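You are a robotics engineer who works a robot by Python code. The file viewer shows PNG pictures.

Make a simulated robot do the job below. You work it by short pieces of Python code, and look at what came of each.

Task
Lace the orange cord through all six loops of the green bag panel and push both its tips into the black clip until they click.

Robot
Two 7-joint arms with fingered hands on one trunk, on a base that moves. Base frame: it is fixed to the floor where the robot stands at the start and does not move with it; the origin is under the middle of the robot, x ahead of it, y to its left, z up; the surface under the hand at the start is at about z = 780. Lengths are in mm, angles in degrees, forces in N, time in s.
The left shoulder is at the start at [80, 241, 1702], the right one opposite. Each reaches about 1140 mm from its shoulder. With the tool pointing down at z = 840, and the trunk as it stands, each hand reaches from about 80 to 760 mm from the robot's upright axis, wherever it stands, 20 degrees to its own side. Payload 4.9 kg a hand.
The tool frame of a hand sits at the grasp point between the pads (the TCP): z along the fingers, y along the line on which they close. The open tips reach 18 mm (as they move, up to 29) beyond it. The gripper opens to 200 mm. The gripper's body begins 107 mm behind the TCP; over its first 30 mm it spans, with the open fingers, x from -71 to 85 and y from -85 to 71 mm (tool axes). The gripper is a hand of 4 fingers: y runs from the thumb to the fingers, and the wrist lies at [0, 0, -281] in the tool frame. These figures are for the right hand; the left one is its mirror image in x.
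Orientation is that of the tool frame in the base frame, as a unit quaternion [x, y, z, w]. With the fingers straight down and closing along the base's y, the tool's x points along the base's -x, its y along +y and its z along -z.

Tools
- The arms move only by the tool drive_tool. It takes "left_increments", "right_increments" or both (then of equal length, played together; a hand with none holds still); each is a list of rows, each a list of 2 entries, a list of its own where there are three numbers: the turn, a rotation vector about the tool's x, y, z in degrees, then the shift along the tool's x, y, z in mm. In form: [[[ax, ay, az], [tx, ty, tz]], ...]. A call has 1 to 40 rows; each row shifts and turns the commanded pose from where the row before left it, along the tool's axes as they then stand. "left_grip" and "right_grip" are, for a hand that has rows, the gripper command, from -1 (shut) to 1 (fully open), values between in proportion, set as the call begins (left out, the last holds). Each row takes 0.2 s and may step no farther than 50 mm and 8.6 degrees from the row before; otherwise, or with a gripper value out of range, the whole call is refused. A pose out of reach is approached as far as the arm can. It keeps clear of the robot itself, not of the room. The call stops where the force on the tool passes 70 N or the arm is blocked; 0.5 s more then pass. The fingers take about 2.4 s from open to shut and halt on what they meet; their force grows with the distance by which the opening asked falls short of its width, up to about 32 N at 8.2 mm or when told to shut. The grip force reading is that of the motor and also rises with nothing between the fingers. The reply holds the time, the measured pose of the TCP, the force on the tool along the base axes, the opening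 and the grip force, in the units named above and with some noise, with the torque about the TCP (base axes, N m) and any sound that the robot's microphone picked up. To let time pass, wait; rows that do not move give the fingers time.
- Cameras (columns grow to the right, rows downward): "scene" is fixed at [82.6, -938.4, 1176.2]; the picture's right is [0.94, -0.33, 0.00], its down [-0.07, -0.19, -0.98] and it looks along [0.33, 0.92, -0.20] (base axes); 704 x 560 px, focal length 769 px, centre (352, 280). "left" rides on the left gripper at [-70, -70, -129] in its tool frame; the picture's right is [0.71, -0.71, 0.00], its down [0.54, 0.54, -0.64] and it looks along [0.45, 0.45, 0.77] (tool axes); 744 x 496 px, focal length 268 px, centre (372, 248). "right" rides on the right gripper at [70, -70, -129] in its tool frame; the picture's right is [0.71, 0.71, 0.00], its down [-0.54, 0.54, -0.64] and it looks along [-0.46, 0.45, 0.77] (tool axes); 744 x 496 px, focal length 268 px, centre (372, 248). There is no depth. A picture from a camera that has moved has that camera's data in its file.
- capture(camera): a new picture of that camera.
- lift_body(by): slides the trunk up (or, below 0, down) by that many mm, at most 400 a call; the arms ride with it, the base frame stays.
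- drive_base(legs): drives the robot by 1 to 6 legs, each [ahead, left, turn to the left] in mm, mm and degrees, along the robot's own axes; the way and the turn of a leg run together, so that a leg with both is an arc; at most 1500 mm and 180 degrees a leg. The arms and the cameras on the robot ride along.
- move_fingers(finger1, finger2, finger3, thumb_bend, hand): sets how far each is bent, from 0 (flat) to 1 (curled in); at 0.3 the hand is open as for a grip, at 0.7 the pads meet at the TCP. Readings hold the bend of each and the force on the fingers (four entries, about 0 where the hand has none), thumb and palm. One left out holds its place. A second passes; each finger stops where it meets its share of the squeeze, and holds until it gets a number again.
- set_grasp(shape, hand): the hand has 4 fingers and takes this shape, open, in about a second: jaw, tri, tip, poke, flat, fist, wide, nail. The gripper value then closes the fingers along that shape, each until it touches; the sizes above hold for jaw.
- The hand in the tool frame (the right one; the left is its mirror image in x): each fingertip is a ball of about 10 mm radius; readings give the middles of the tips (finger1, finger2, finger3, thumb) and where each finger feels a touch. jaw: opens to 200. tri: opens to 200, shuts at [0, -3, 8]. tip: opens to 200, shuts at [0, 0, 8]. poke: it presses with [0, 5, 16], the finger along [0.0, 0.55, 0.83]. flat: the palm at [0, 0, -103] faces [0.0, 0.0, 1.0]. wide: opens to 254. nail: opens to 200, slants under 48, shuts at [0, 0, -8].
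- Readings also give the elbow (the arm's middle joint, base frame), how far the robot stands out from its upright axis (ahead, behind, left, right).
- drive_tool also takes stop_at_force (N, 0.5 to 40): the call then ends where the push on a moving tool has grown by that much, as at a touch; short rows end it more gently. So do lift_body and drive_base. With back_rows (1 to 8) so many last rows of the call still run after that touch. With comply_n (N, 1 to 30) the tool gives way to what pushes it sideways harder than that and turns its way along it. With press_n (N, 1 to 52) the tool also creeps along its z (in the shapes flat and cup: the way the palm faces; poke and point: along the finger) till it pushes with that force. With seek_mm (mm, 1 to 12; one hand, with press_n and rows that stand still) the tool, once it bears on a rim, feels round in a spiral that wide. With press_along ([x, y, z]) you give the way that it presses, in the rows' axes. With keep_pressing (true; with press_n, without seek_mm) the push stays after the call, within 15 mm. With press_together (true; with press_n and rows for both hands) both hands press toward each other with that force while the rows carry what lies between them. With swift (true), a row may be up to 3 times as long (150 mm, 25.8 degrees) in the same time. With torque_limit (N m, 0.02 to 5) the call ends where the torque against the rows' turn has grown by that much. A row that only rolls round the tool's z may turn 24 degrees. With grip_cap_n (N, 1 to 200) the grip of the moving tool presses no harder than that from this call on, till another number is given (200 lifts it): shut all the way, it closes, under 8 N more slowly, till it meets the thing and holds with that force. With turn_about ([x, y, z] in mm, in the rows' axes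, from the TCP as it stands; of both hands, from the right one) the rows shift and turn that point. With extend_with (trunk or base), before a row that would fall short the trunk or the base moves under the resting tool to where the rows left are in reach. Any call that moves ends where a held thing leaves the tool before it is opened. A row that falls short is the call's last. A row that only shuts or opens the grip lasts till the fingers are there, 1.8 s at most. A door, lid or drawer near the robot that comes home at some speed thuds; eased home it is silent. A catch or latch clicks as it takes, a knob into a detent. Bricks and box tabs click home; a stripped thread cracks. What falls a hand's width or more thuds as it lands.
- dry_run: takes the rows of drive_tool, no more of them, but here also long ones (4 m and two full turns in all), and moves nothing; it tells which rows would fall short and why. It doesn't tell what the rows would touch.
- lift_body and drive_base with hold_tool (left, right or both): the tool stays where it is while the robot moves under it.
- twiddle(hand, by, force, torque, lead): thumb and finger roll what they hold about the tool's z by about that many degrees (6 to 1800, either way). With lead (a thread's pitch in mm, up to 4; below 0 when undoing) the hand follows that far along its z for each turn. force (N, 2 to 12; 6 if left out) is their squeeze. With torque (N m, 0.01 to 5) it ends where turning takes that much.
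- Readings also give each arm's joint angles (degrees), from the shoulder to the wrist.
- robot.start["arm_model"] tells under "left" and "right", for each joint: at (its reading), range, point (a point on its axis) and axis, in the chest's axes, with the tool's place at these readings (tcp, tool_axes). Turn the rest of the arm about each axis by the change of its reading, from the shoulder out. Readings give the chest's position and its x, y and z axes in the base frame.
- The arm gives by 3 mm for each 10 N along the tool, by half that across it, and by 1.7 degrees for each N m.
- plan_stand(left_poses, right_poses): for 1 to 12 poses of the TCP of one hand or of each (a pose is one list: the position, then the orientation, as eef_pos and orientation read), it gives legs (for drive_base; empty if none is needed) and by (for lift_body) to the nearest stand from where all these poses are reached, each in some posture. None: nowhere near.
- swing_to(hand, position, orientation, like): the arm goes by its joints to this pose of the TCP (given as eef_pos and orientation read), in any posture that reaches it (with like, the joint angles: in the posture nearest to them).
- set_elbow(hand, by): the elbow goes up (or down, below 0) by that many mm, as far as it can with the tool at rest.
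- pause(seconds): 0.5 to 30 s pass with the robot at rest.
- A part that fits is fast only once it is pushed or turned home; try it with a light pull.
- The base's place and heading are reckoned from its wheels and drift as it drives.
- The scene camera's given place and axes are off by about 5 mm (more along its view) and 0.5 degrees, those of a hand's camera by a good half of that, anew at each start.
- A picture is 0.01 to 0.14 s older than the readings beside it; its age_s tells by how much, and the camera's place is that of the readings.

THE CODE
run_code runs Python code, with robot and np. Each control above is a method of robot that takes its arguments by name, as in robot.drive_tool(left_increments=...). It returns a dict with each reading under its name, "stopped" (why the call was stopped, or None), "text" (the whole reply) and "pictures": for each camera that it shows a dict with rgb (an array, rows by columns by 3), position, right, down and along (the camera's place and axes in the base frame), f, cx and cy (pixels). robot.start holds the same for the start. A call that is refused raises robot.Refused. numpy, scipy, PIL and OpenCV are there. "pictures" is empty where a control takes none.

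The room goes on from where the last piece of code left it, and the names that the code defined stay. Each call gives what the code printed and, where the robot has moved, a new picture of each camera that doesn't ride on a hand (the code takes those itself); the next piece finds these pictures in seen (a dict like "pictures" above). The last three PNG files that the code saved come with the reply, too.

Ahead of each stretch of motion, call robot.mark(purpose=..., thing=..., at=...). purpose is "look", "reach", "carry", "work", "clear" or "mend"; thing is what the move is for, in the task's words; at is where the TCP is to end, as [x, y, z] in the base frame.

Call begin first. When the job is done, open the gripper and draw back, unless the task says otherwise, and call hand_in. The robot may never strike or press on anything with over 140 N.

Request:
begin()

```text
The code runs in /workdir/runs/start0.
time_s: 0.0
left_eef_pos: [578.7, 342.2, 1123.9]
left_orientation: [0.0, 1.0, 0.0, -0.001]
left_force: [-0.5, -0.2, -0.4]
left_wrist_torque: [-0.02, -0.01, 0.0]
left_width: 199.8
left_grip_force: 0.0
left_shape: jaw
left_bend: [0.3, 0.3, 0.3, 0.3]
left_finger forces: [0.0, 0.0, 0.0, 0.0, 0.0, 0.0]
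left_fingertips: [[-110.7, 0.4, 8.9], [-0.5, 110.1, 6.9], [110.4, 0.1, 8.0], [0.0, -110.3, 7.7]]
left_joint angles: [8.1, 9.4, 3.8, 105.9, -0.6, -115.2, 77.9]
left_elbow: [193.2, 260.0, 1267.3]
right_eef_pos: [580.2, -98.0, 1027.9]
right_orientation: [0.0, 1.0, 0.0, -0.001]
right_force: [-0.1, 0.5, 0.5]
right_wrist_torque: [-0.01, 0.0, -0.03]
right_width: 200.0
right_grip_force: 0.0
right_shape: jaw
right_bend: [0.3, 0.3, 0.3, 0.3]
right_finger forces: [0.0, 0.1, 0.0, 0.0, 0.0, 0.1]
right_fingertips: [[108.7, 0.0, 8.3], [-0.4, 109.0, 8.2], [-109.2, 0.4, 8.4], [0.0, -110.0, 8.2]]
right_joint angles: [-6.9, 8.0, -10.3, 94.3, 1.4, -102.0, -72.6]
right_elbow: [180.5, -220.2, 1264.4]
trunk travel left (down, up): [-720.0, 120.0]
robot x, y, heading: [-0.6, 0.3, -0.0]
stands out: [700.0, 300.0, 463.0, 327.0]
chest position: [6.7, 1.2, 1703.2]
chest axes: [[1.0, 0.0, -0.0034], [0.0, 1.0, -0.0006], [0.0034, 0.0006, 1.0]]
at 0 s; pictures: scene
```

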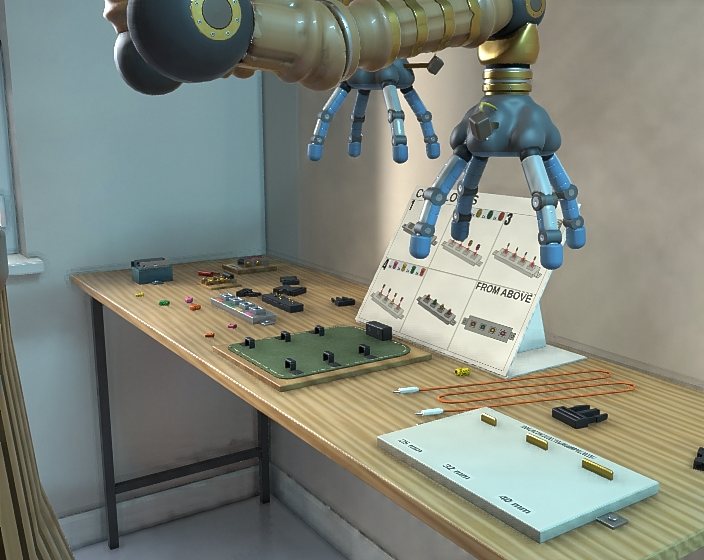

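```python
from PIL import Image
import json
print(robot.start.keys())
def save(p,name,scale=1,crop=None):
    im=Image.fromarray(np.asarray(p['rgb']).astype(np.uint8))
    if crop: im=im.crop(crop)
    if scale!=1: im=im.resize((int(im.width*scale),int(im.height*scale)),Image.BICUBIC)
    im.save(name)
def cap(c):
    r=robot.capture(camera=c)
    return r['pictures'][c]
P0={c:cap(c) for c in ['scene','left','right']}
for c in P0: print(c,{k:v for k,v in P0[c].items() if k!='rgb'})
save(P0['left'],'l.png',2);save(P0['right'],'r.png',2);save(P0['scene'],'s.png',3,(190,280,660,460))
print(robot.start['arm_model'])
```

```text
dict_keys(['stopped', 'text', 'time_s', 'left_eef_pos', 'left_orientation', 'left_force', 'left_wrist_torque', 'left_width', 'left_grip_force', 'left_shape', 'left_bend', 'left_finger forces', 'left_fingertips', 'left_joint angles', 'left_elbow', 'right_eef_pos', 'right_orientation', 'right_force', 'right_wrist_torque', 'right_width', 'right_grip_force', 'right_shape', 'right_bend', 'right_finger forces', 'right_fingertips', 'right_joint angles', 'right_elbow', 'trunk travel left (down, up)', 'robot x, y, heading', 'stands out', 'chest position', 'chest axes', 'pictures', 'arm_model'])
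scene {'position': array([  82.6, -938.4, 1176.2]), 'right': array([ 0.9433, -0.3319,  0.    ]), 'down': array([-0.0664, -0.1888, -0.9798]), 'along': array([ 0.3251,  0.9242, -0.2001]), 'f': 769.3, 'cx': 352.0, 'cy': 280.0, 'age_s': 0.033}
left {'position': array([ 648.2,  273. , 1252.2]), 'right': array([-0.7063, -0.7079,  0.0017]), 'down': array([-0.5417,  0.542 ,  0.6425]), 'along': array([-0.4557,  0.4529, -0.7663]), 'f': 268.5, 'cx': 372.0, 'cy': 248.0, 'age_s': 0.027}
right {'position': array([ 510.9, -167.7, 1158.4]), 'right': array([-0.7073,  0.707 ,  0.0009]), 'down': array([0.542 , 0.5413, 0.6427]), 'along': array([ 0.4539,  0.4551, -0.7661]), 'f': 268.5, 'cx': 372.0, 'cy': 248.0, 'age_s': 0.031}
{'left': {'at': [8.11, 9.4, 3.77, 105.93, -0.65, -115.18, 77.89], 'range': [[-107.0, 107.0], [-66.0, 124.0], [-147.0, 147.0], [2.0, 147.0], [-164.0, 164.0], [-115.0, 115.0], [-172.0, 172.0]], 'point': [[73.9, 239.8, 110.9], [74.3, 239.9, 0.5], [96.4, 243.1, -131.7], [188.0, 258.9, -433.5], [322.1, 287.2, -414.0], [569.8, 340.4, -293.1], [570.2, 340.5, -363.1]], 'axis': [[-0.0034, -0.0006, 1.0], [0.1411, -0.99, -0.0001], [-0.1651, -0.0237, 0.986], [0.205, -0.9787, 0.0108], [-0.8824, -0.1896, -0.4306], [0.2098, -0.9777, 0.0006], [-0.0057, -0.0006, 1.0]], 'slides': [False, False, False, False, False, False, False], 'tcp': [571.4, 340.6, -573.8], 'tool_axes': [[-1.0, 0.0, -0.0057], [0.0, 1.0, 0.0006], [0.0057, 0.0006, -1.0]]}, 'right': {'at': [-6.9, 8.0, -10.28, 94.25, 1.41, -101.99, -72.62], 'range': [[-107.0, 107.0], [-66.0, 124.0], [-147.0, 147.0], [2.0, 147.0], [-164.0, 164.0], [-115.0, 115.0], [-172.0, 172.0]], 'point': [[73.9, -242.1, 110.6], [74.3, -242.0, 0.2], [93.2, -239.7, -132.5], [176.7, -222.1, -436.6], [308.6, -181.8, -448.8], [570.3, -99.8, -389.0], [570.7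, -99.8, -459.0]], 'axis': [[0.0034, 0.0006, -1.0], [0.1202, -0.9927, -0.0002], [0.1415, 0.0173, -0.9898], [0.2937, -0.9556, 0.0252], [0.9323, 0.2921, 0.2133], [0.2988, -0.9543, 0.0011], [0.0057, 0.0006, -1.0]], 'slides': [False, False, False, False, False, False, False], 'tcp': [571.9, -99.7, -669.7], 'tool_axes': [[-1.0, -0.0001, -0.0057], [-0.0001, 1.0, 0.0006], [0.0057, 0.0006, -1.0]]}}
at 0 s; pictures: l.png, r.png, s.png
```

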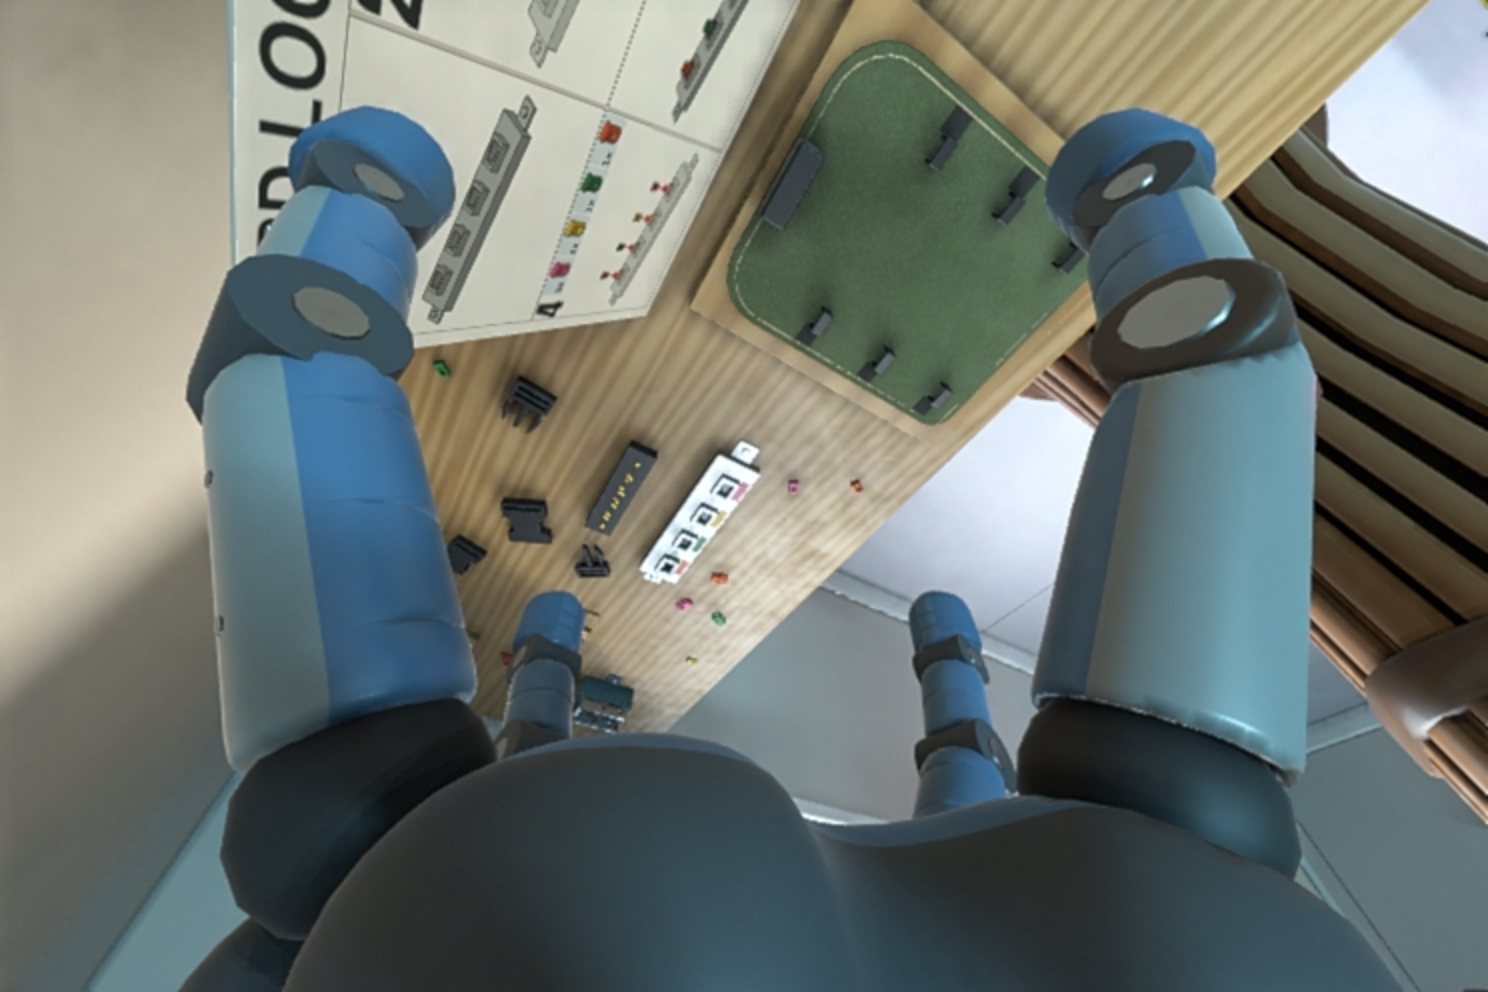

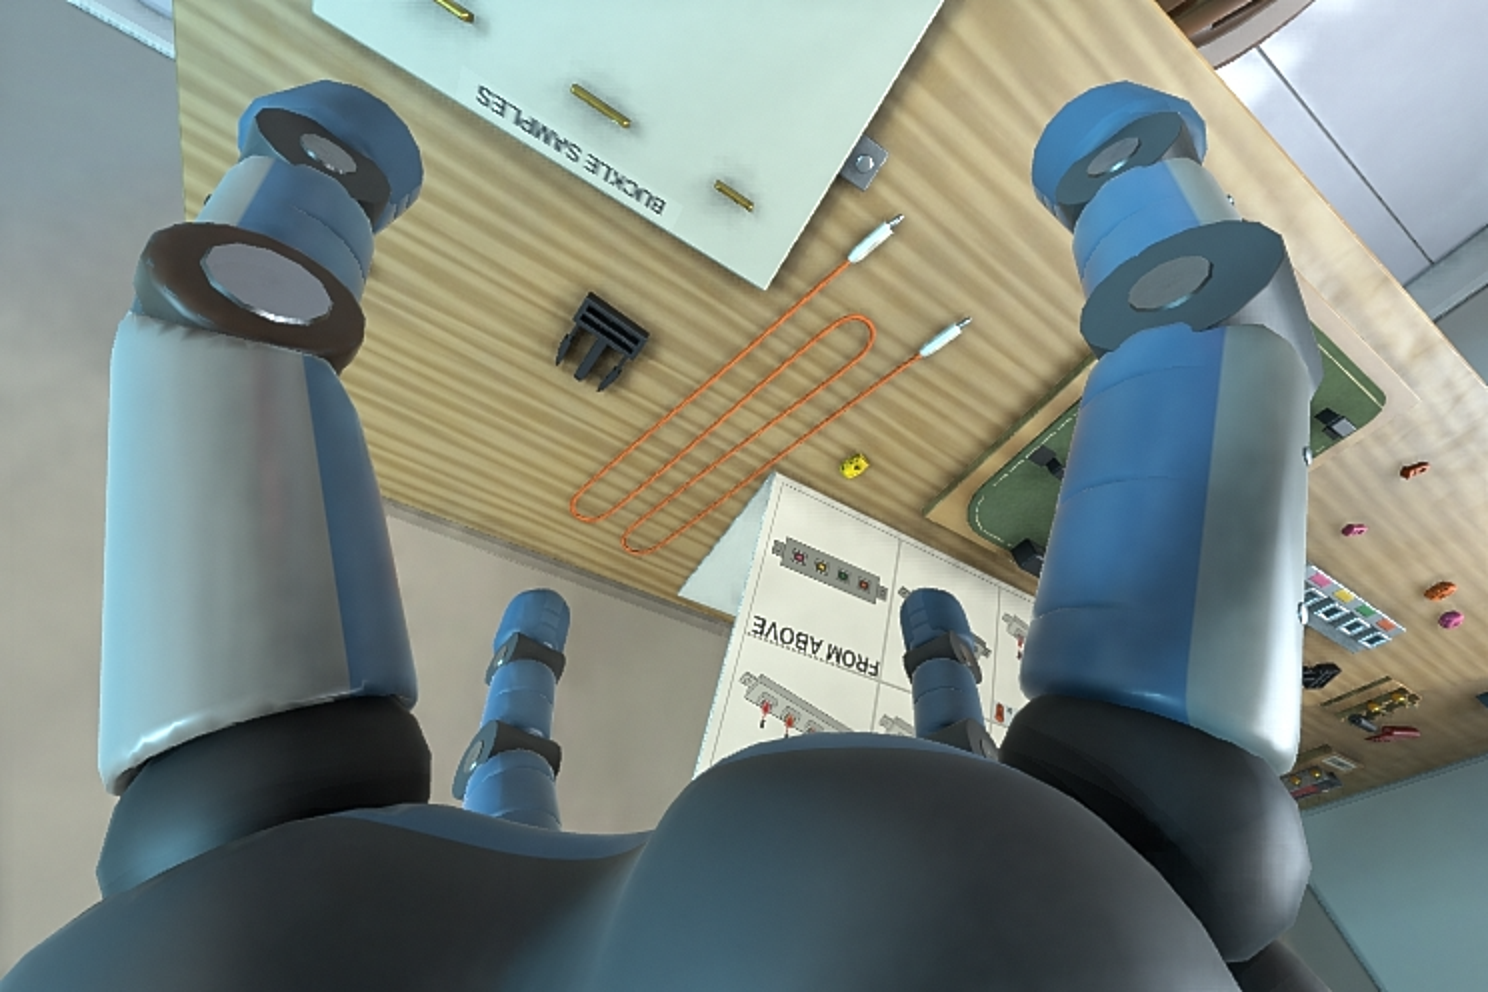

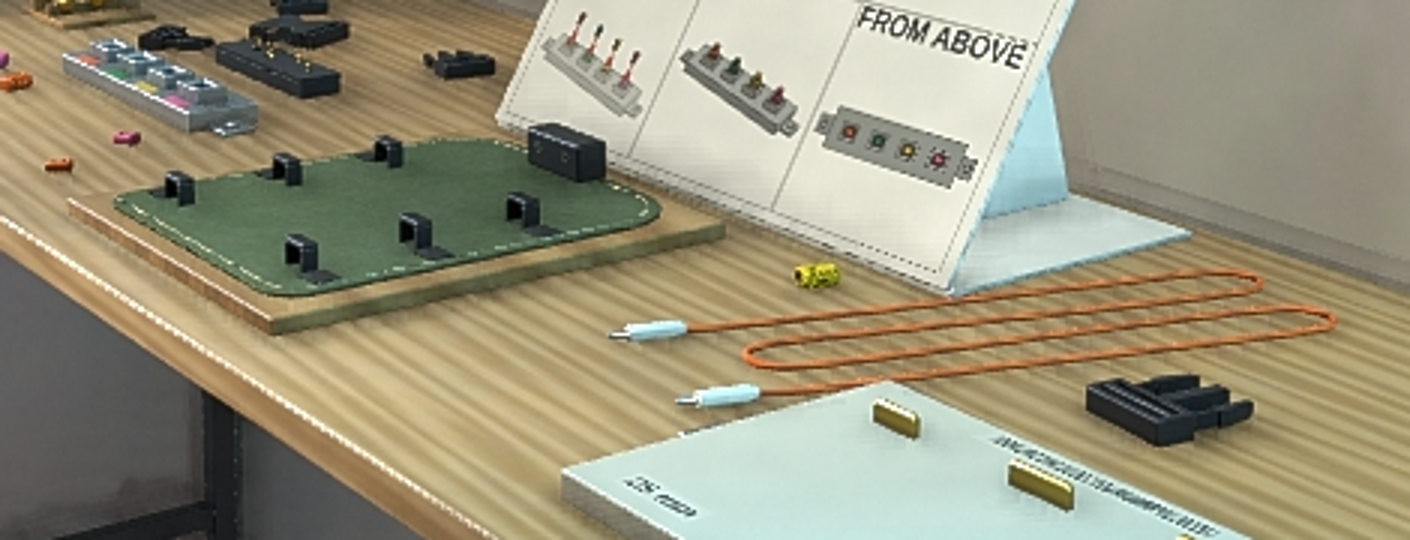

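```python
def avg(c,n=8):
    ps=[cap(c) for _ in range(n)]
    p=dict(ps[-1]); p['rgb']=np.mean([q['rgb'].astype(float) for q in ps],0).round().astype(np.uint8)
    for k in ['position','right','down','along']: p[k]=np.mean([q[k] for q in ps],0)
    return p
A0={c:avg(c) for c in ['scene','left','right']}
from PIL import ImageDraw
def zoom(p,name,box,s,grid=10,gamma=1.0,pts=None):
    a=np.asarray(p['rgb']).astype(float)
    a=255*(a/255)**gamma
    im=Image.fromarray(a.astype(np.uint8)).crop(box)
    im=im.resize((im.width*s,im.height*s),Image.BICUBIC)
    d=ImageDraw.Draw(im)
    if grid:
        for x in range((box[0]//grid+1)*grid,box[2],grid):
            X=(x-box[0]+0.5)*s; d.line([(X,0),(X,8)],fill=(255,255,0)); d.text((X-8,10),str(x),fill=(255,255,0))
        for y in range((box[1]//grid+1)*grid,box[3],grid):
            Y=(y-box[1]+0.5)*s; d.line([(0,Y),(8,Y)],fill=(255,255,0)); d.text((10,Y-5),str(y),fill=(255,255,0))
    if pts is not None:
        for q in pts:
            X=(q[0]-box[0]+0.5)*s;Y=(q[1]-box[1]+0.5)*s
            d.ellipse([X-2,Y-2,X+2,Y+2],fill=(255,0,0))
    im.save(name)
zoom(A0['scene'],'s.png',(225,305,405,390),8,gamma=0.7)
zoom(A0['left'],'l.png',(340,0,570,230),5,gamma=0.7)
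zoom(A0['right'],'r.png',(400,90,500,190),10)
```

```text
at 0 s; pictures: s.png, l.png, r.png
```

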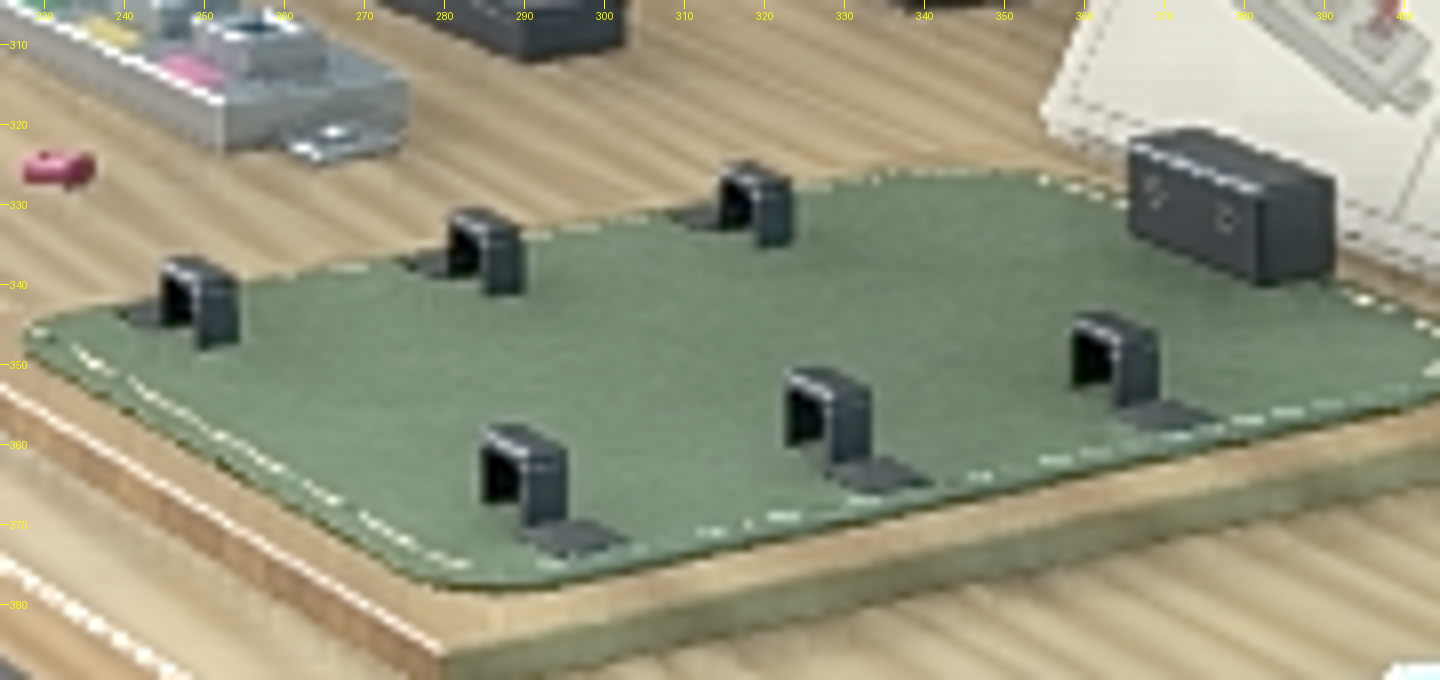

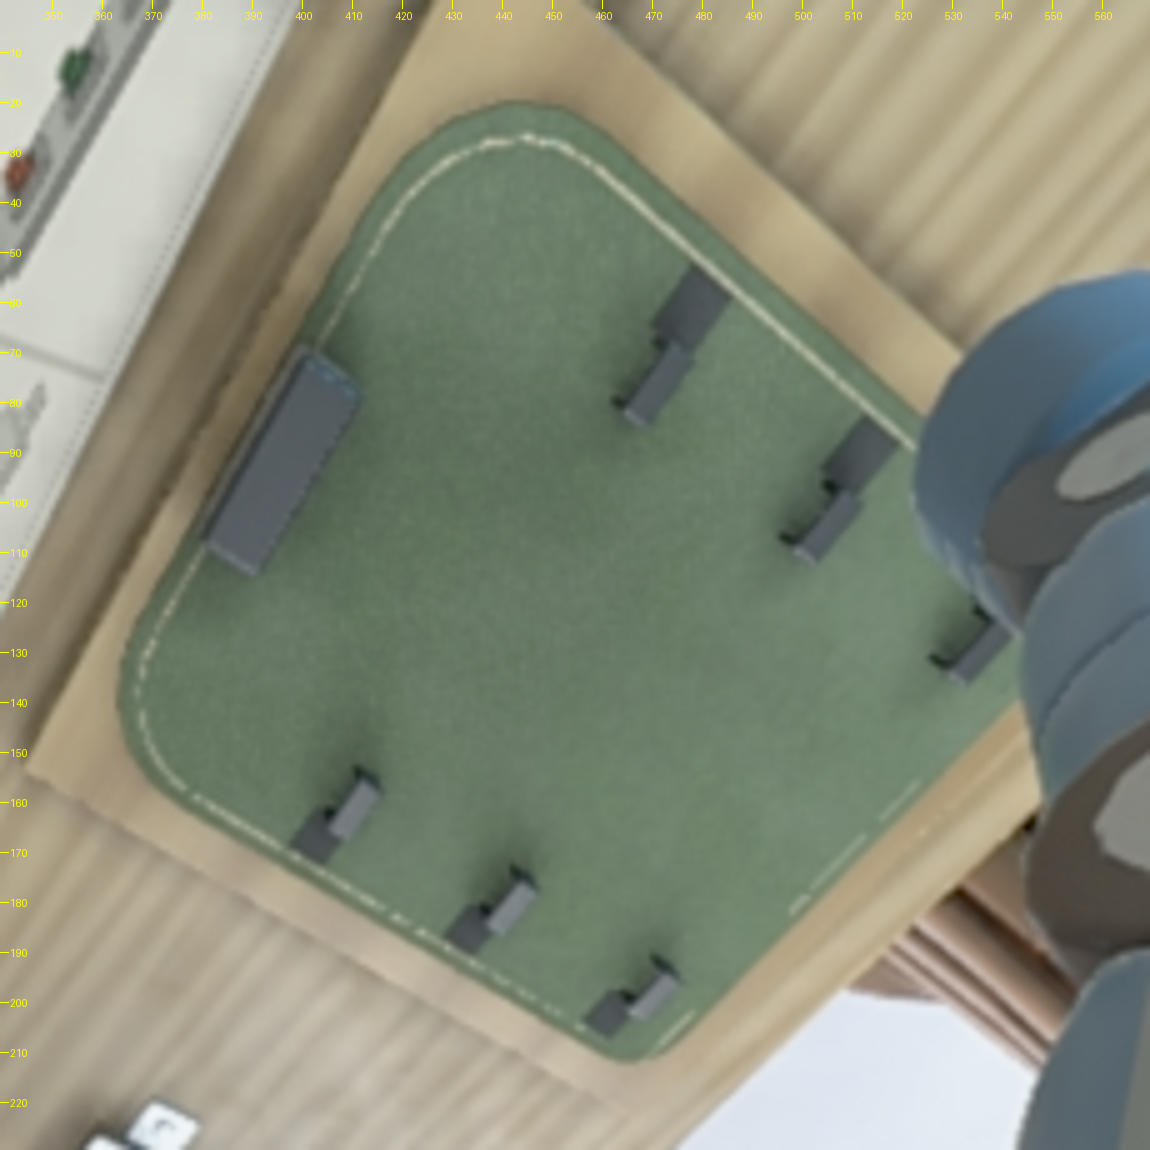

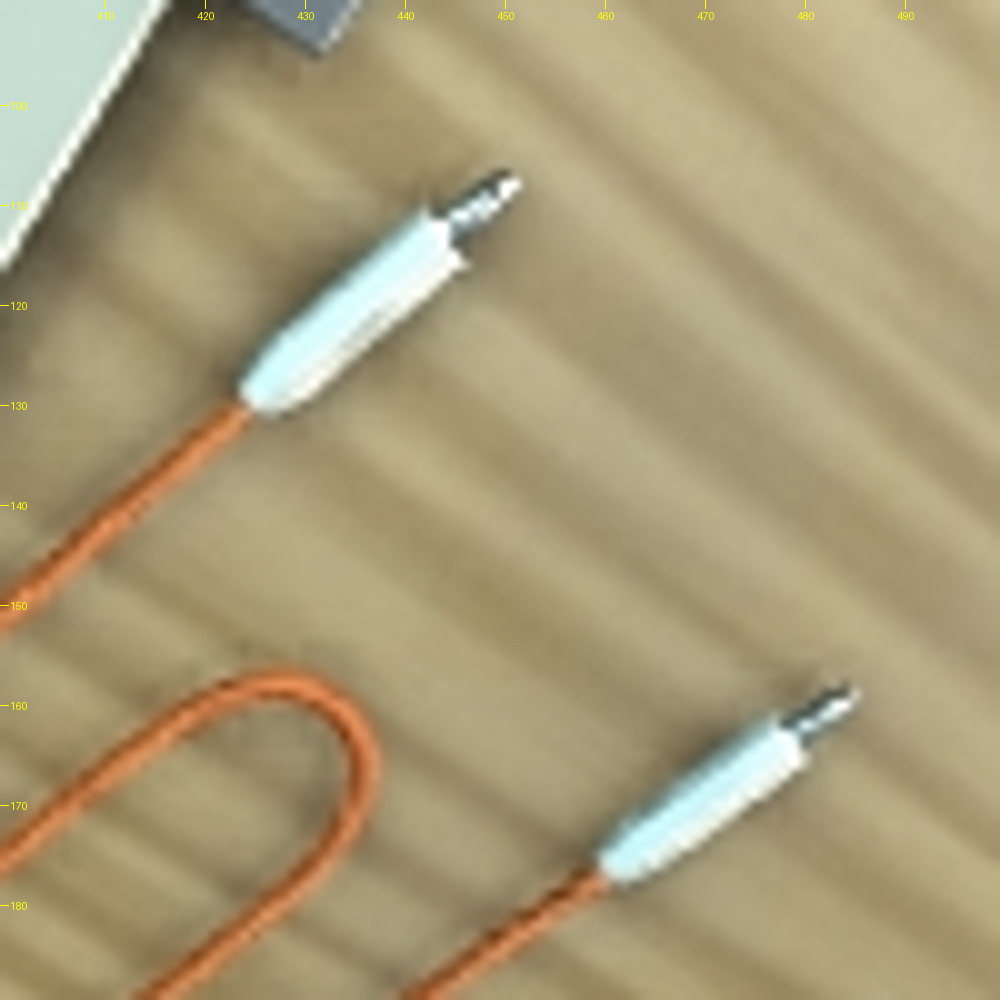

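```python
import cv2
def ray(p,u,v):
    d=p['along']+p['right']*(u-p['cx'])/p['f']+p['down']*(v-p['cy'])/p['f']
    return np.array(p['position'],float),d/np.linalg.norm(d)
def onz(p,u,v,z):
    o,d=ray(p,u,v); return o+d*(z-o[2])/d[2]
def proj(p,X):
    X=np.asarray(X,float)-p['position']
    z=X@p['along']
    return np.stack([p['cx']+p['f']*(X@p['right'])/z,p['cy']+p['f']*(X@p['down'])/z],-1)
def tri(obs):
    A=np.zeros((3,3));b=np.zeros(3);R=[]
    for p,u,v in obs:
        o,d=ray(p,u,v);M=np.eye(3)-np.outer(d,d);A+=M;b+=M@o;R.append((o,M))
    X=np.linalg.solve(A,b)
    return X,[np.linalg.norm(M@(X-o)) for o,M in R]
def ortho(p,name,xr,yr,z,s=3,gamma=0.8,grid=20,pts=None):
    # picture: up = +x, left = +y
    xs=xr[1]-(np.arange(int((xr[1]-xr[0])*s))+.5)/s; ys=yr[1]-(np.arange(int((yr[1]-yr[0])*s))+.5)/s
    X,Y=np.meshgrid(xs,ys,indexing='ij')
    uv=proj(p,np.stack([X,Y,np.full_like(X,z)],-1)).astype(np.float32)
    a=cv2.remap(np.asarray(p['rgb']).astype(np.uint8),uv[...,0],uv[...,1],cv2.INTER_CUBIC)
    im=Image.fromarray((255*(a/255.)**gamma).astype(np.uint8));d=ImageDraw.Draw(im)
    for x in range(int(np.ceil(xr[0]/grid))*grid,int(xr[1]),grid):
        V=(xr[1]-x)*s; d.line([(0,V),(8,V)],fill=(255,255,0)); d.text((10,V-5),str(x),fill=(255,255,0))
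        for y in range(int(np.ceil(yr[0]/grid))*grid,int(yr[1]),grid):
            U=(yr[1]-y)*s; d.point((U,V),fill=(255,255,0)); d.point((U+1,V),fill=(255,255,0));d.point((U,V+1),fill=(255,255,0))
    for y in range(int(np.ceil(yr[0]/grid))*grid,int(yr[1]),grid):
        U=(yr[1]-y)*s; d.line([(U,0),(U,8)],fill=(255,255,0)); d.text((U-8,10),str(y),fill=(255,255,0))
    if pts is not None:
        for q in pts:
            U=(yr[1]-q[1])*s;V=(xr[1]-q[0])*s; d.ellipse([U-2,V-2,U+2,V+2],fill=(255,0,0))
    im.save(name)
S,L,R=A0['scene'],A0['left'],A0['right']
np.set_printoptions(precision=1,suppress=True)
for n,s,l in [('L1',(249,338),(470.3,198)),('L2',(285,331.7),(441.7,180.5)),('L3',(318.5,326),(410.3,161.3)),('R1',(290,359),(535.5,129)),('R2',(328,352),(504.7,104.5)),('R3',(363.7,345),(470.7,76)),('clip',(378.5,324.5),(396,92))]:
    print(n,*tri([(S,*s),(L,*l)]))
print('tipA',tri([(S,393.5,391.5),(R,485,158.5)]),tri([(S,418.5,388.7),(R,460,176.5)]))
print('tipB',tri([(S,415.5,413.5),(R,451.5,107.3)]),tri([(S,443,410.7),(R,424.3,129.7)]))
ortho(L,'l.png',(380,760),(100,480),792,3)
ortho(R,'r.png',(380,900),(-200,220),783,2.5)
ortho(S,'s.png',(340,900),(-200,500),783,1.8)
```

```text
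L1 [340.6 320.1 813. ] [np.float64(2.9082792675683993), np.float64(2.9082792675683415)]
L2 [408.1 336.8 814.2] [np.float64(2.4098278156424526), np.float64(2.409827815642643)]
L3 [474.7 353.4 814.8] [np.float64(2.0910208214881867), np.float64(2.0910208214881396)]
R1 [376.  182.3 813.3] [np.float64(2.10845144126693), np.float64(2.108451441266913)]
R2 [443.1 199.6 813.5] [np.float64(1.2415295619992024), np.float64(1.2415295619991202)]
R3 [510.3 215.9 814.3] [np.float64(0.9835493633137814), np.float64(0.9835493633137979)]
clip [570.2 301.6 822.8] [np.float64(1.146047275567609), np.float64(1.1460472755676963)]
tipA (array([498.5,  50. , 789.7]), [np.float64(3.7953087299679216), np.float64(3.7953087299679353)]) (array([538. ,  47.9, 790.3]), [np.float64(4.107902904409596), np.float64(4.107902904409742)])
tipB (array([494.4, -38.2, 789.1]), [np.float64(3.7177017723302144), np.float64(3.717701772330261)]) (array([534.6, -41. , 789.3]), [np.float64(3.990226775831272), np.float64(3.990226775831233)])
at 0 s; pictures: l.png, r.png, s.png
```

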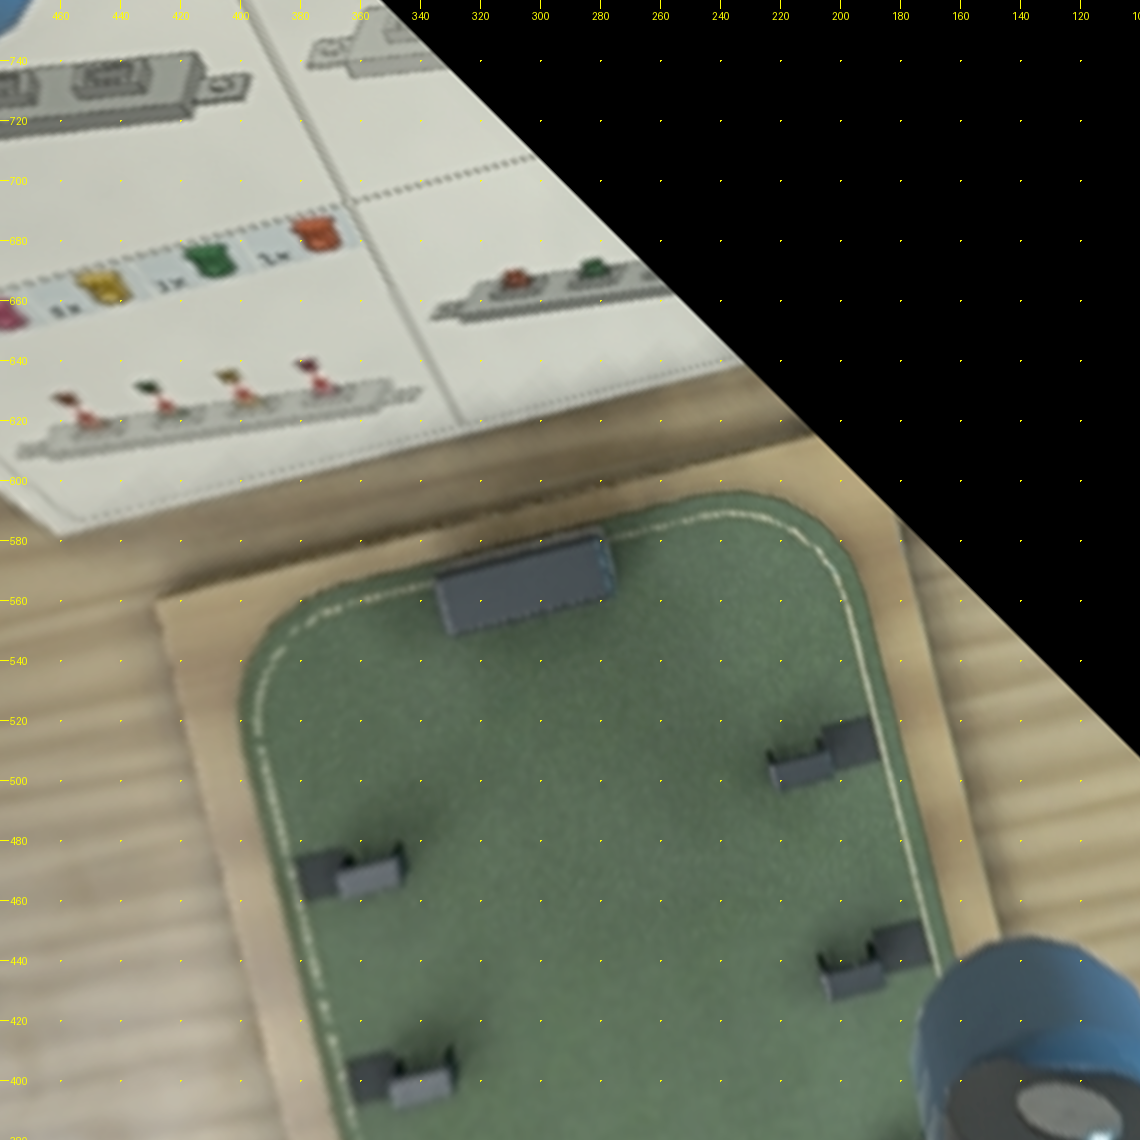

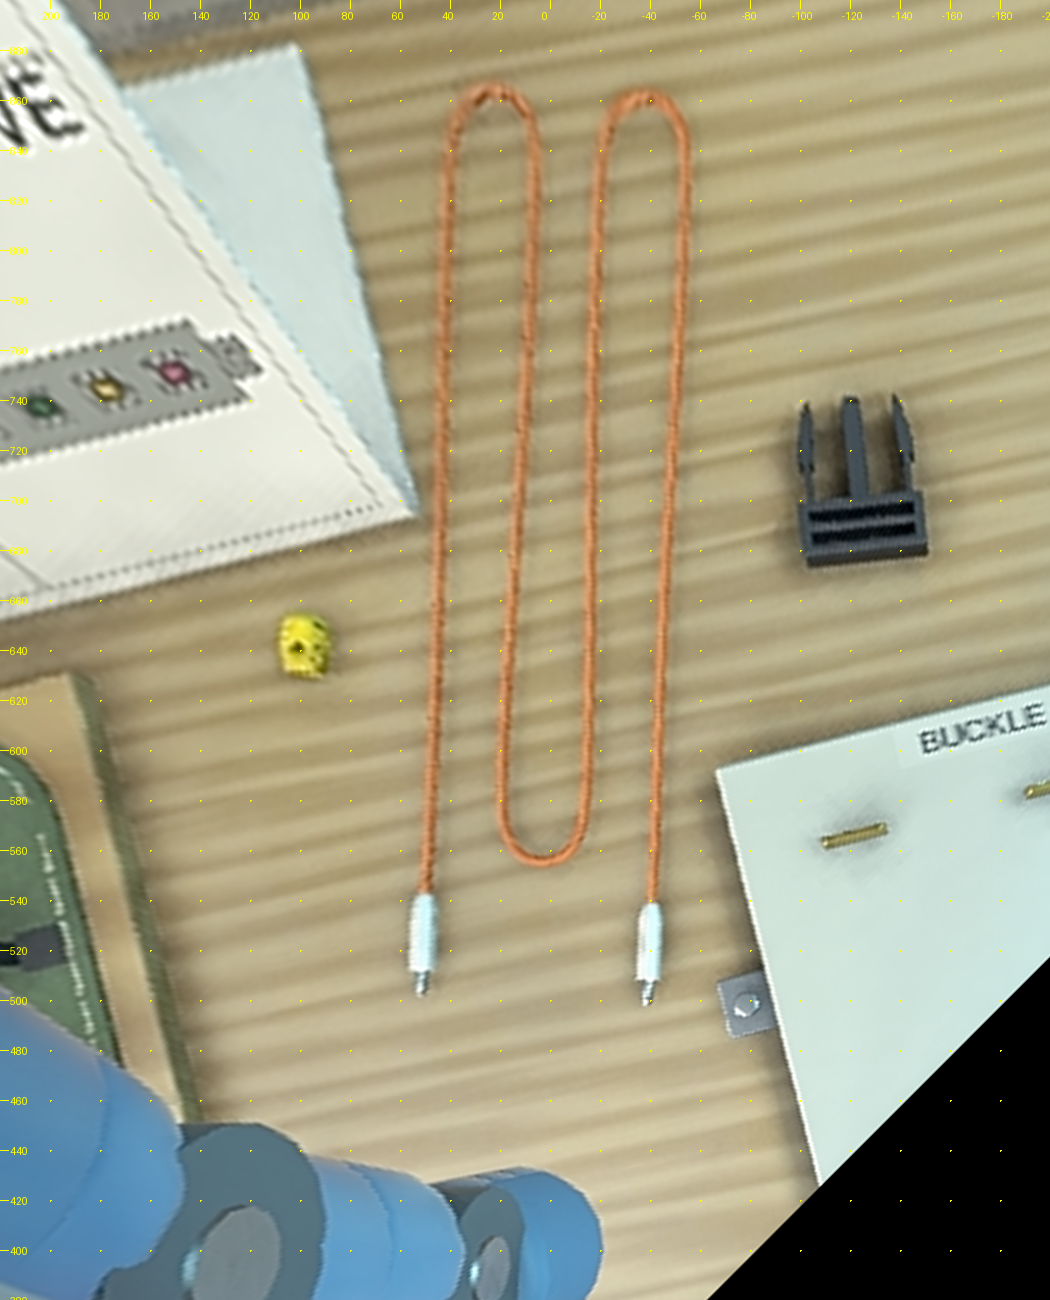

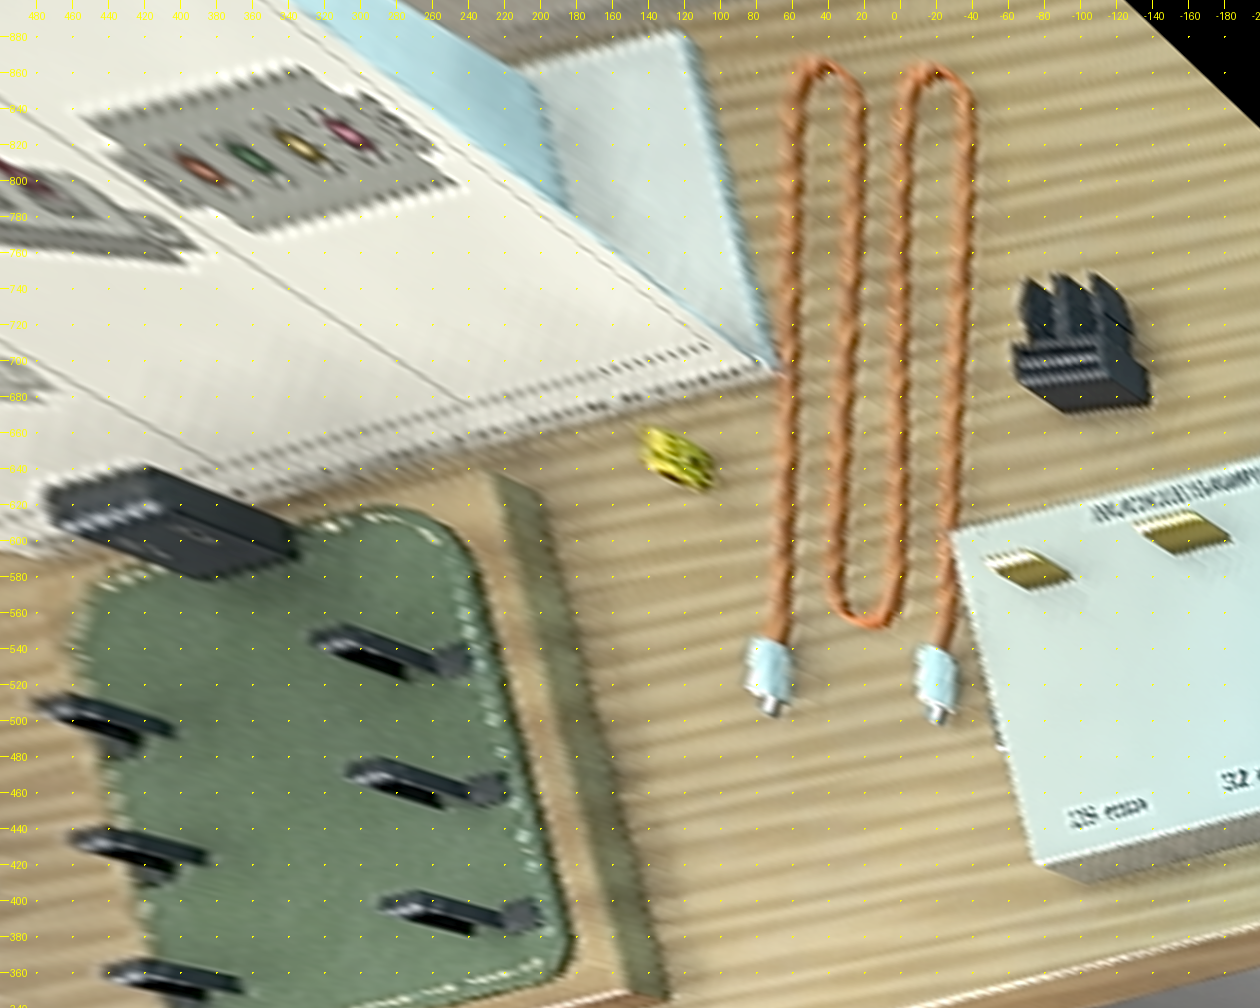

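```python
from scipy.spatial.transform import Rotation as Rot, Slerp
th=np.radians(14.0)
U=np.array([np.cos(th),np.sin(th),0]);V=np.array([-np.sin(th),np.cos(th),0]);O=np.array([425.6,268.2,0])
def uv(X): X=np.asarray(X,float); return np.array([(X-O)@U,(X-O)@V,X[2]])
def W(u,v,z): return O+u*U+v*V+np.array([0,0,z])
zoom(S,'s.png',(345,175,600,385),5,gamma=0.9)
# card corners
print('card BL',*tri([(S,355,319),(L,324,157.5)]), 'BR',*tri([(S,506.5,376.5),(R,389,236)]))
bl=tri([(S,355,319),(L,324,157.5)])[0]; print(uv(bl))
o,d=ray(S,415.5,187.5); t=((bl-o)@V)/(d@V); tl=o+t*d; print('TL',tl,uv(tl))
print('table edge',uv(onz(L,470,219,780)),uv(onz(L,400,300,780)),uv(onz(R,610,35,780)),uv(onz(R,730,180,780)))
print('board',uv(onz(L,345,153.5,792)),uv(onz(L,467,221,792)),uv(onz(R,462,256,792)))
for n,X in [('yellow',[641,99,785]),('tipA',[502,51,785]),('tipB',[498,-39,785])]: print(n,uv(X))
zoom(R,'r.png',(440,160,744,320),4)
```

```text
card BL [579.9 457.7 794.4] [np.float64(0.09482189921429429), np.float64(0.09482189921427644)] BR [686.3  52.1 792.4] [np.float64(2.012984187554685), np.float64(2.0129841875547125)]
[195.6 146.5 794.4]
TL [ 722.4  493.2 1048.1] [ 342.4  146.5 1048.1]
table edge [-123.6  115.   780. ] [-149.6  409.3  780. ] [-149.5 -212.5  780. ] [-146.2  117.2  780. ]
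board [167.3 122.5 792. ] [-113.2  117.7  792. ] [ 172.3 -134.   792. ]
yellow [ 168.1 -216.3  785. ]
tipA [  21.6 -229.2  785. ]
tipB [  -4.1 -315.6  785. ]
at 0 s; pictures: s.png, r.png
```

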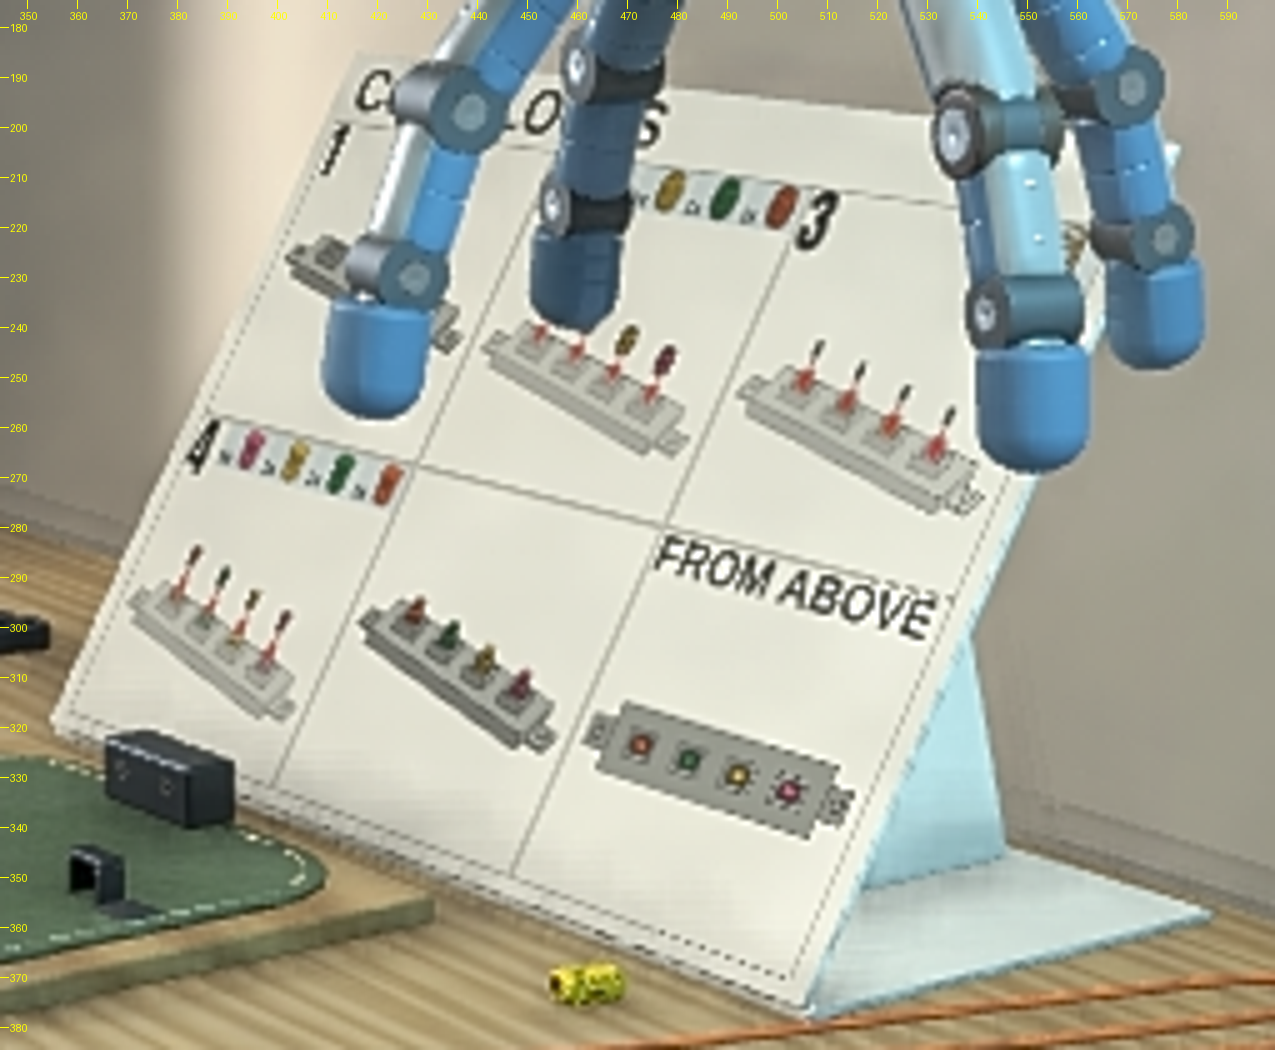

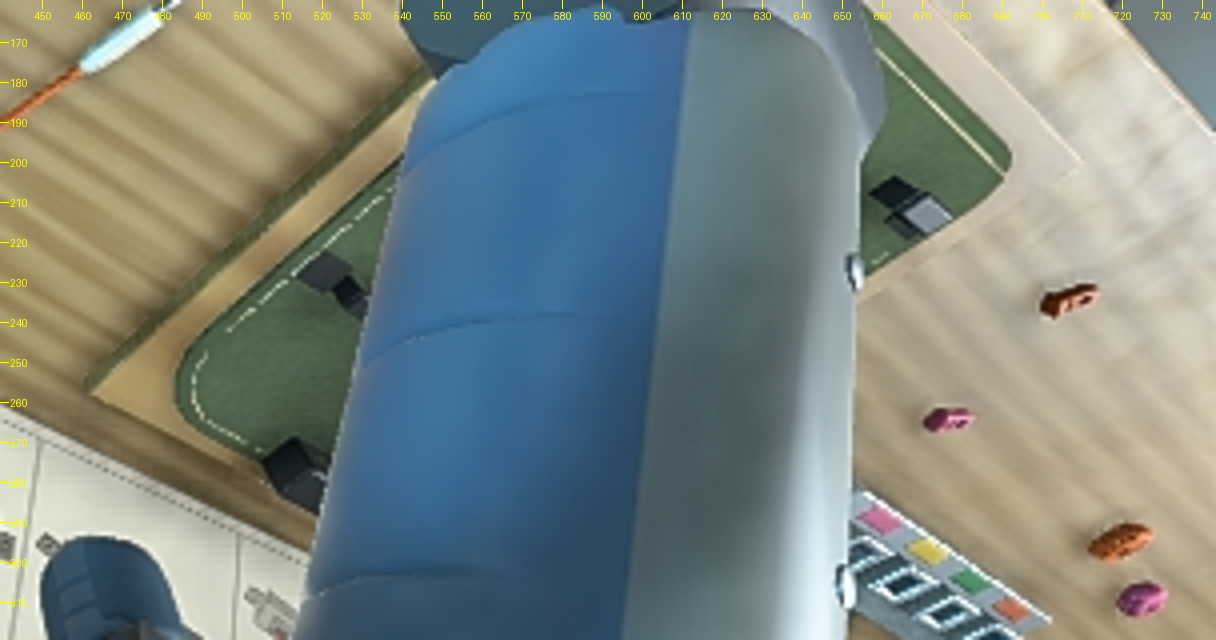

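```python
ST={'r':robot.start}
def Rhead(psi,tilt=0.):
    a=np.radians(psi)
    R=np.array([[np.cos(a),np.sin(a),0],[np.sin(a),-np.cos(a),0],[0,0,-1]]).T
    return Rot.from_matrix(R)*Rot.from_euler('y',tilt,degrees=True)
CMD={'left':[np.array(robot.start['left_eef_pos'],float),Rot.from_quat(robot.start['left_orientation'])],
     'right':[np.array(robot.start['right_eef_pos'],float),Rot.from_quat(robot.start['right_orientation'])]}
def rows_from(p,R,poses):
    rows=[]
    for q,Q in poses:
        rows.append([(R.inv()*Q).as_rotvec(degrees=True).round(4).tolist(),R.inv().apply(q-p).round(3).tolist()])
        p,R=q,Q
    return rows
def path(hand,wps,step=35.,ang=8.,n=None,ease=True,smooth=True):
    """wps: list of (pos,Rot); rounded polyline, eased"""
    p0,R0=CMD[hand]
    P=np.array([p0]+[np.array(w[0],float) for w in wps]);Rs=Rot.concatenate([R0]+[w[1] for w in wps])
    seg=[max(np.linalg.norm(P[i+1]-P[i])/step,np.degrees((Rs[i].inv()*Rs[i+1]).magnitude())/ang,1e-3) for i in range(len(P)-1)]
    s=np.r_[0,np.cumsum(seg)]
    sl=Slerp(s,Rs)
    N=n or max(1,int(np.ceil(s[-1]+(1.0 if ease and s[-1]>2 else 0)-1e-6)))
    w=np.ones(N)
    if ease and N>2: w[0]=w[-1]=0.5
    t=np.cumsum(w)/w.sum()*s[-1]; t[-1]=s[-1]
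    return [(np.array([np.interp(x,s,P[:,k]) for k in range(3)]),sl(min(x,s[-1]))) for x in t]
def show(r,h='left'):
    R=Rot.from_quat(r[h+'_orientation']);x=R.apply([1,0,0]);z=R.apply([0,0,1])
    print('t',r['time_s'],'stopped',r['stopped'],'pos',r[h+'_eef_pos'],'uv',uv(r[h+'_eef_pos']),'head %.1f'%np.degrees(np.arctan2(x[1],x[0])),'z',np.round(z*100,1))
    print('  F',r[h+'_force'],'T',r[h+'_wrist_torque'],'w',r[h+'_width'],'gf',r[h+'_grip_force'],'ff',r[h+'_finger forces'])
    print('  tips',r[h+'_fingertips'],'q',r[h+'_joint angles'])
    for l in r['text'].split('\n'):
        if not any(l.startswith(k) for k in ['time_s','left_','right_','trunk travel','robot x','stands out','chest']) or 'touch' in l: print('  |',l)
def run(poses,w=None,hand='left',other=None,quiet=False,**kw):
    a={hand+'_increments':rows_from(*CMD[hand],poses)}
    if w is not None: a[hand+'_grip']=float(np.clip(w/100-1,-1,1))
    if other is not None: a['right_increments']=rows_from(*CMD['right'],other)
    r=robot.drive_tool(**a,**kw); ST['r']=r
    if r['stopped'] or 'press_n' in kw or 'comply_n' in kw or 'stop_at_force' in kw:
        CMD[hand]=[np.array(r[hand+'_eef_pos'],float),poses[-1][1] if not r['stopped'] else Rot.from_quat(r[hand+'_orientation'])]
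    else: CMD[hand]=[poses[-1][0].copy(),poses[-1][1]]
    if other is not None: CMD['right']=[other[-1][0].copy(),other[-1][1]]
    if not quiet: show(r,hand)
    return r
def hold(n,hand='left'): return [(CMD[hand][0].copy(),CMD[hand][1])]*n
robot.mark(purpose='reach',thing='first tip of the orange cord',at=[536,50,785])
r=robot.set_grasp(shape='nail',hand='left');ST['r']=r;show(r)
ps=path('left',[([536,50,790],Rhead(178.6)),([430,110,850],Rhead(100)),(W(-110,-71,805),Rhead(14)),(W(116,0,808),Rhead(14))])
print(len(ps))
wp=[(np.array([536,50,790.]),Rhead(178.6)),(np.array([430,110,850.]),Rhead(100)),(W(-110,-71,805),Rhead(14)),(W(-110,71,805),Rhead(14)),(W(116,0,808),Rhead(14))]
print(robot.dry_run(left_increments=rows_from(*CMD['left'],wp))['text'])
zoom(cap('scene'),'s.png',(270,20,500,200),5)
```

```text
t 0.9 stopped None pos [578.6, 342.3, 1124.0] uv [ 166.4   34.9 1124. ] head 180.0 z [  -0.2   -0.2 -100. ]
  F [0.1, -0.5, -0.8] T [0.0, 0.0, 0.01] w 199.8 gf 0.1 ff [0.0, 0.0, 0.0, 0.0, 0.0, 0.1]
  tips [[-143.8, -0.3, -10.9], [-0.5, 110.1, 6.9], [142.6, -0.4, -10.4], [0.0, -110.3, 7.7]] q [8.1, 9.4, 3.8, 105.9, -0.6, -115.2, 77.9]
42
every row is in reach
left fingertips at the last pose, as now bent (base frame): [[398.0, 261.0, 819.0], [565.0, 189.0, 801.0], [678.0, 330.0, 820.0], [511.0, 402.0, 801.0]]
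at 1 s; pictures: scene, s.png
```

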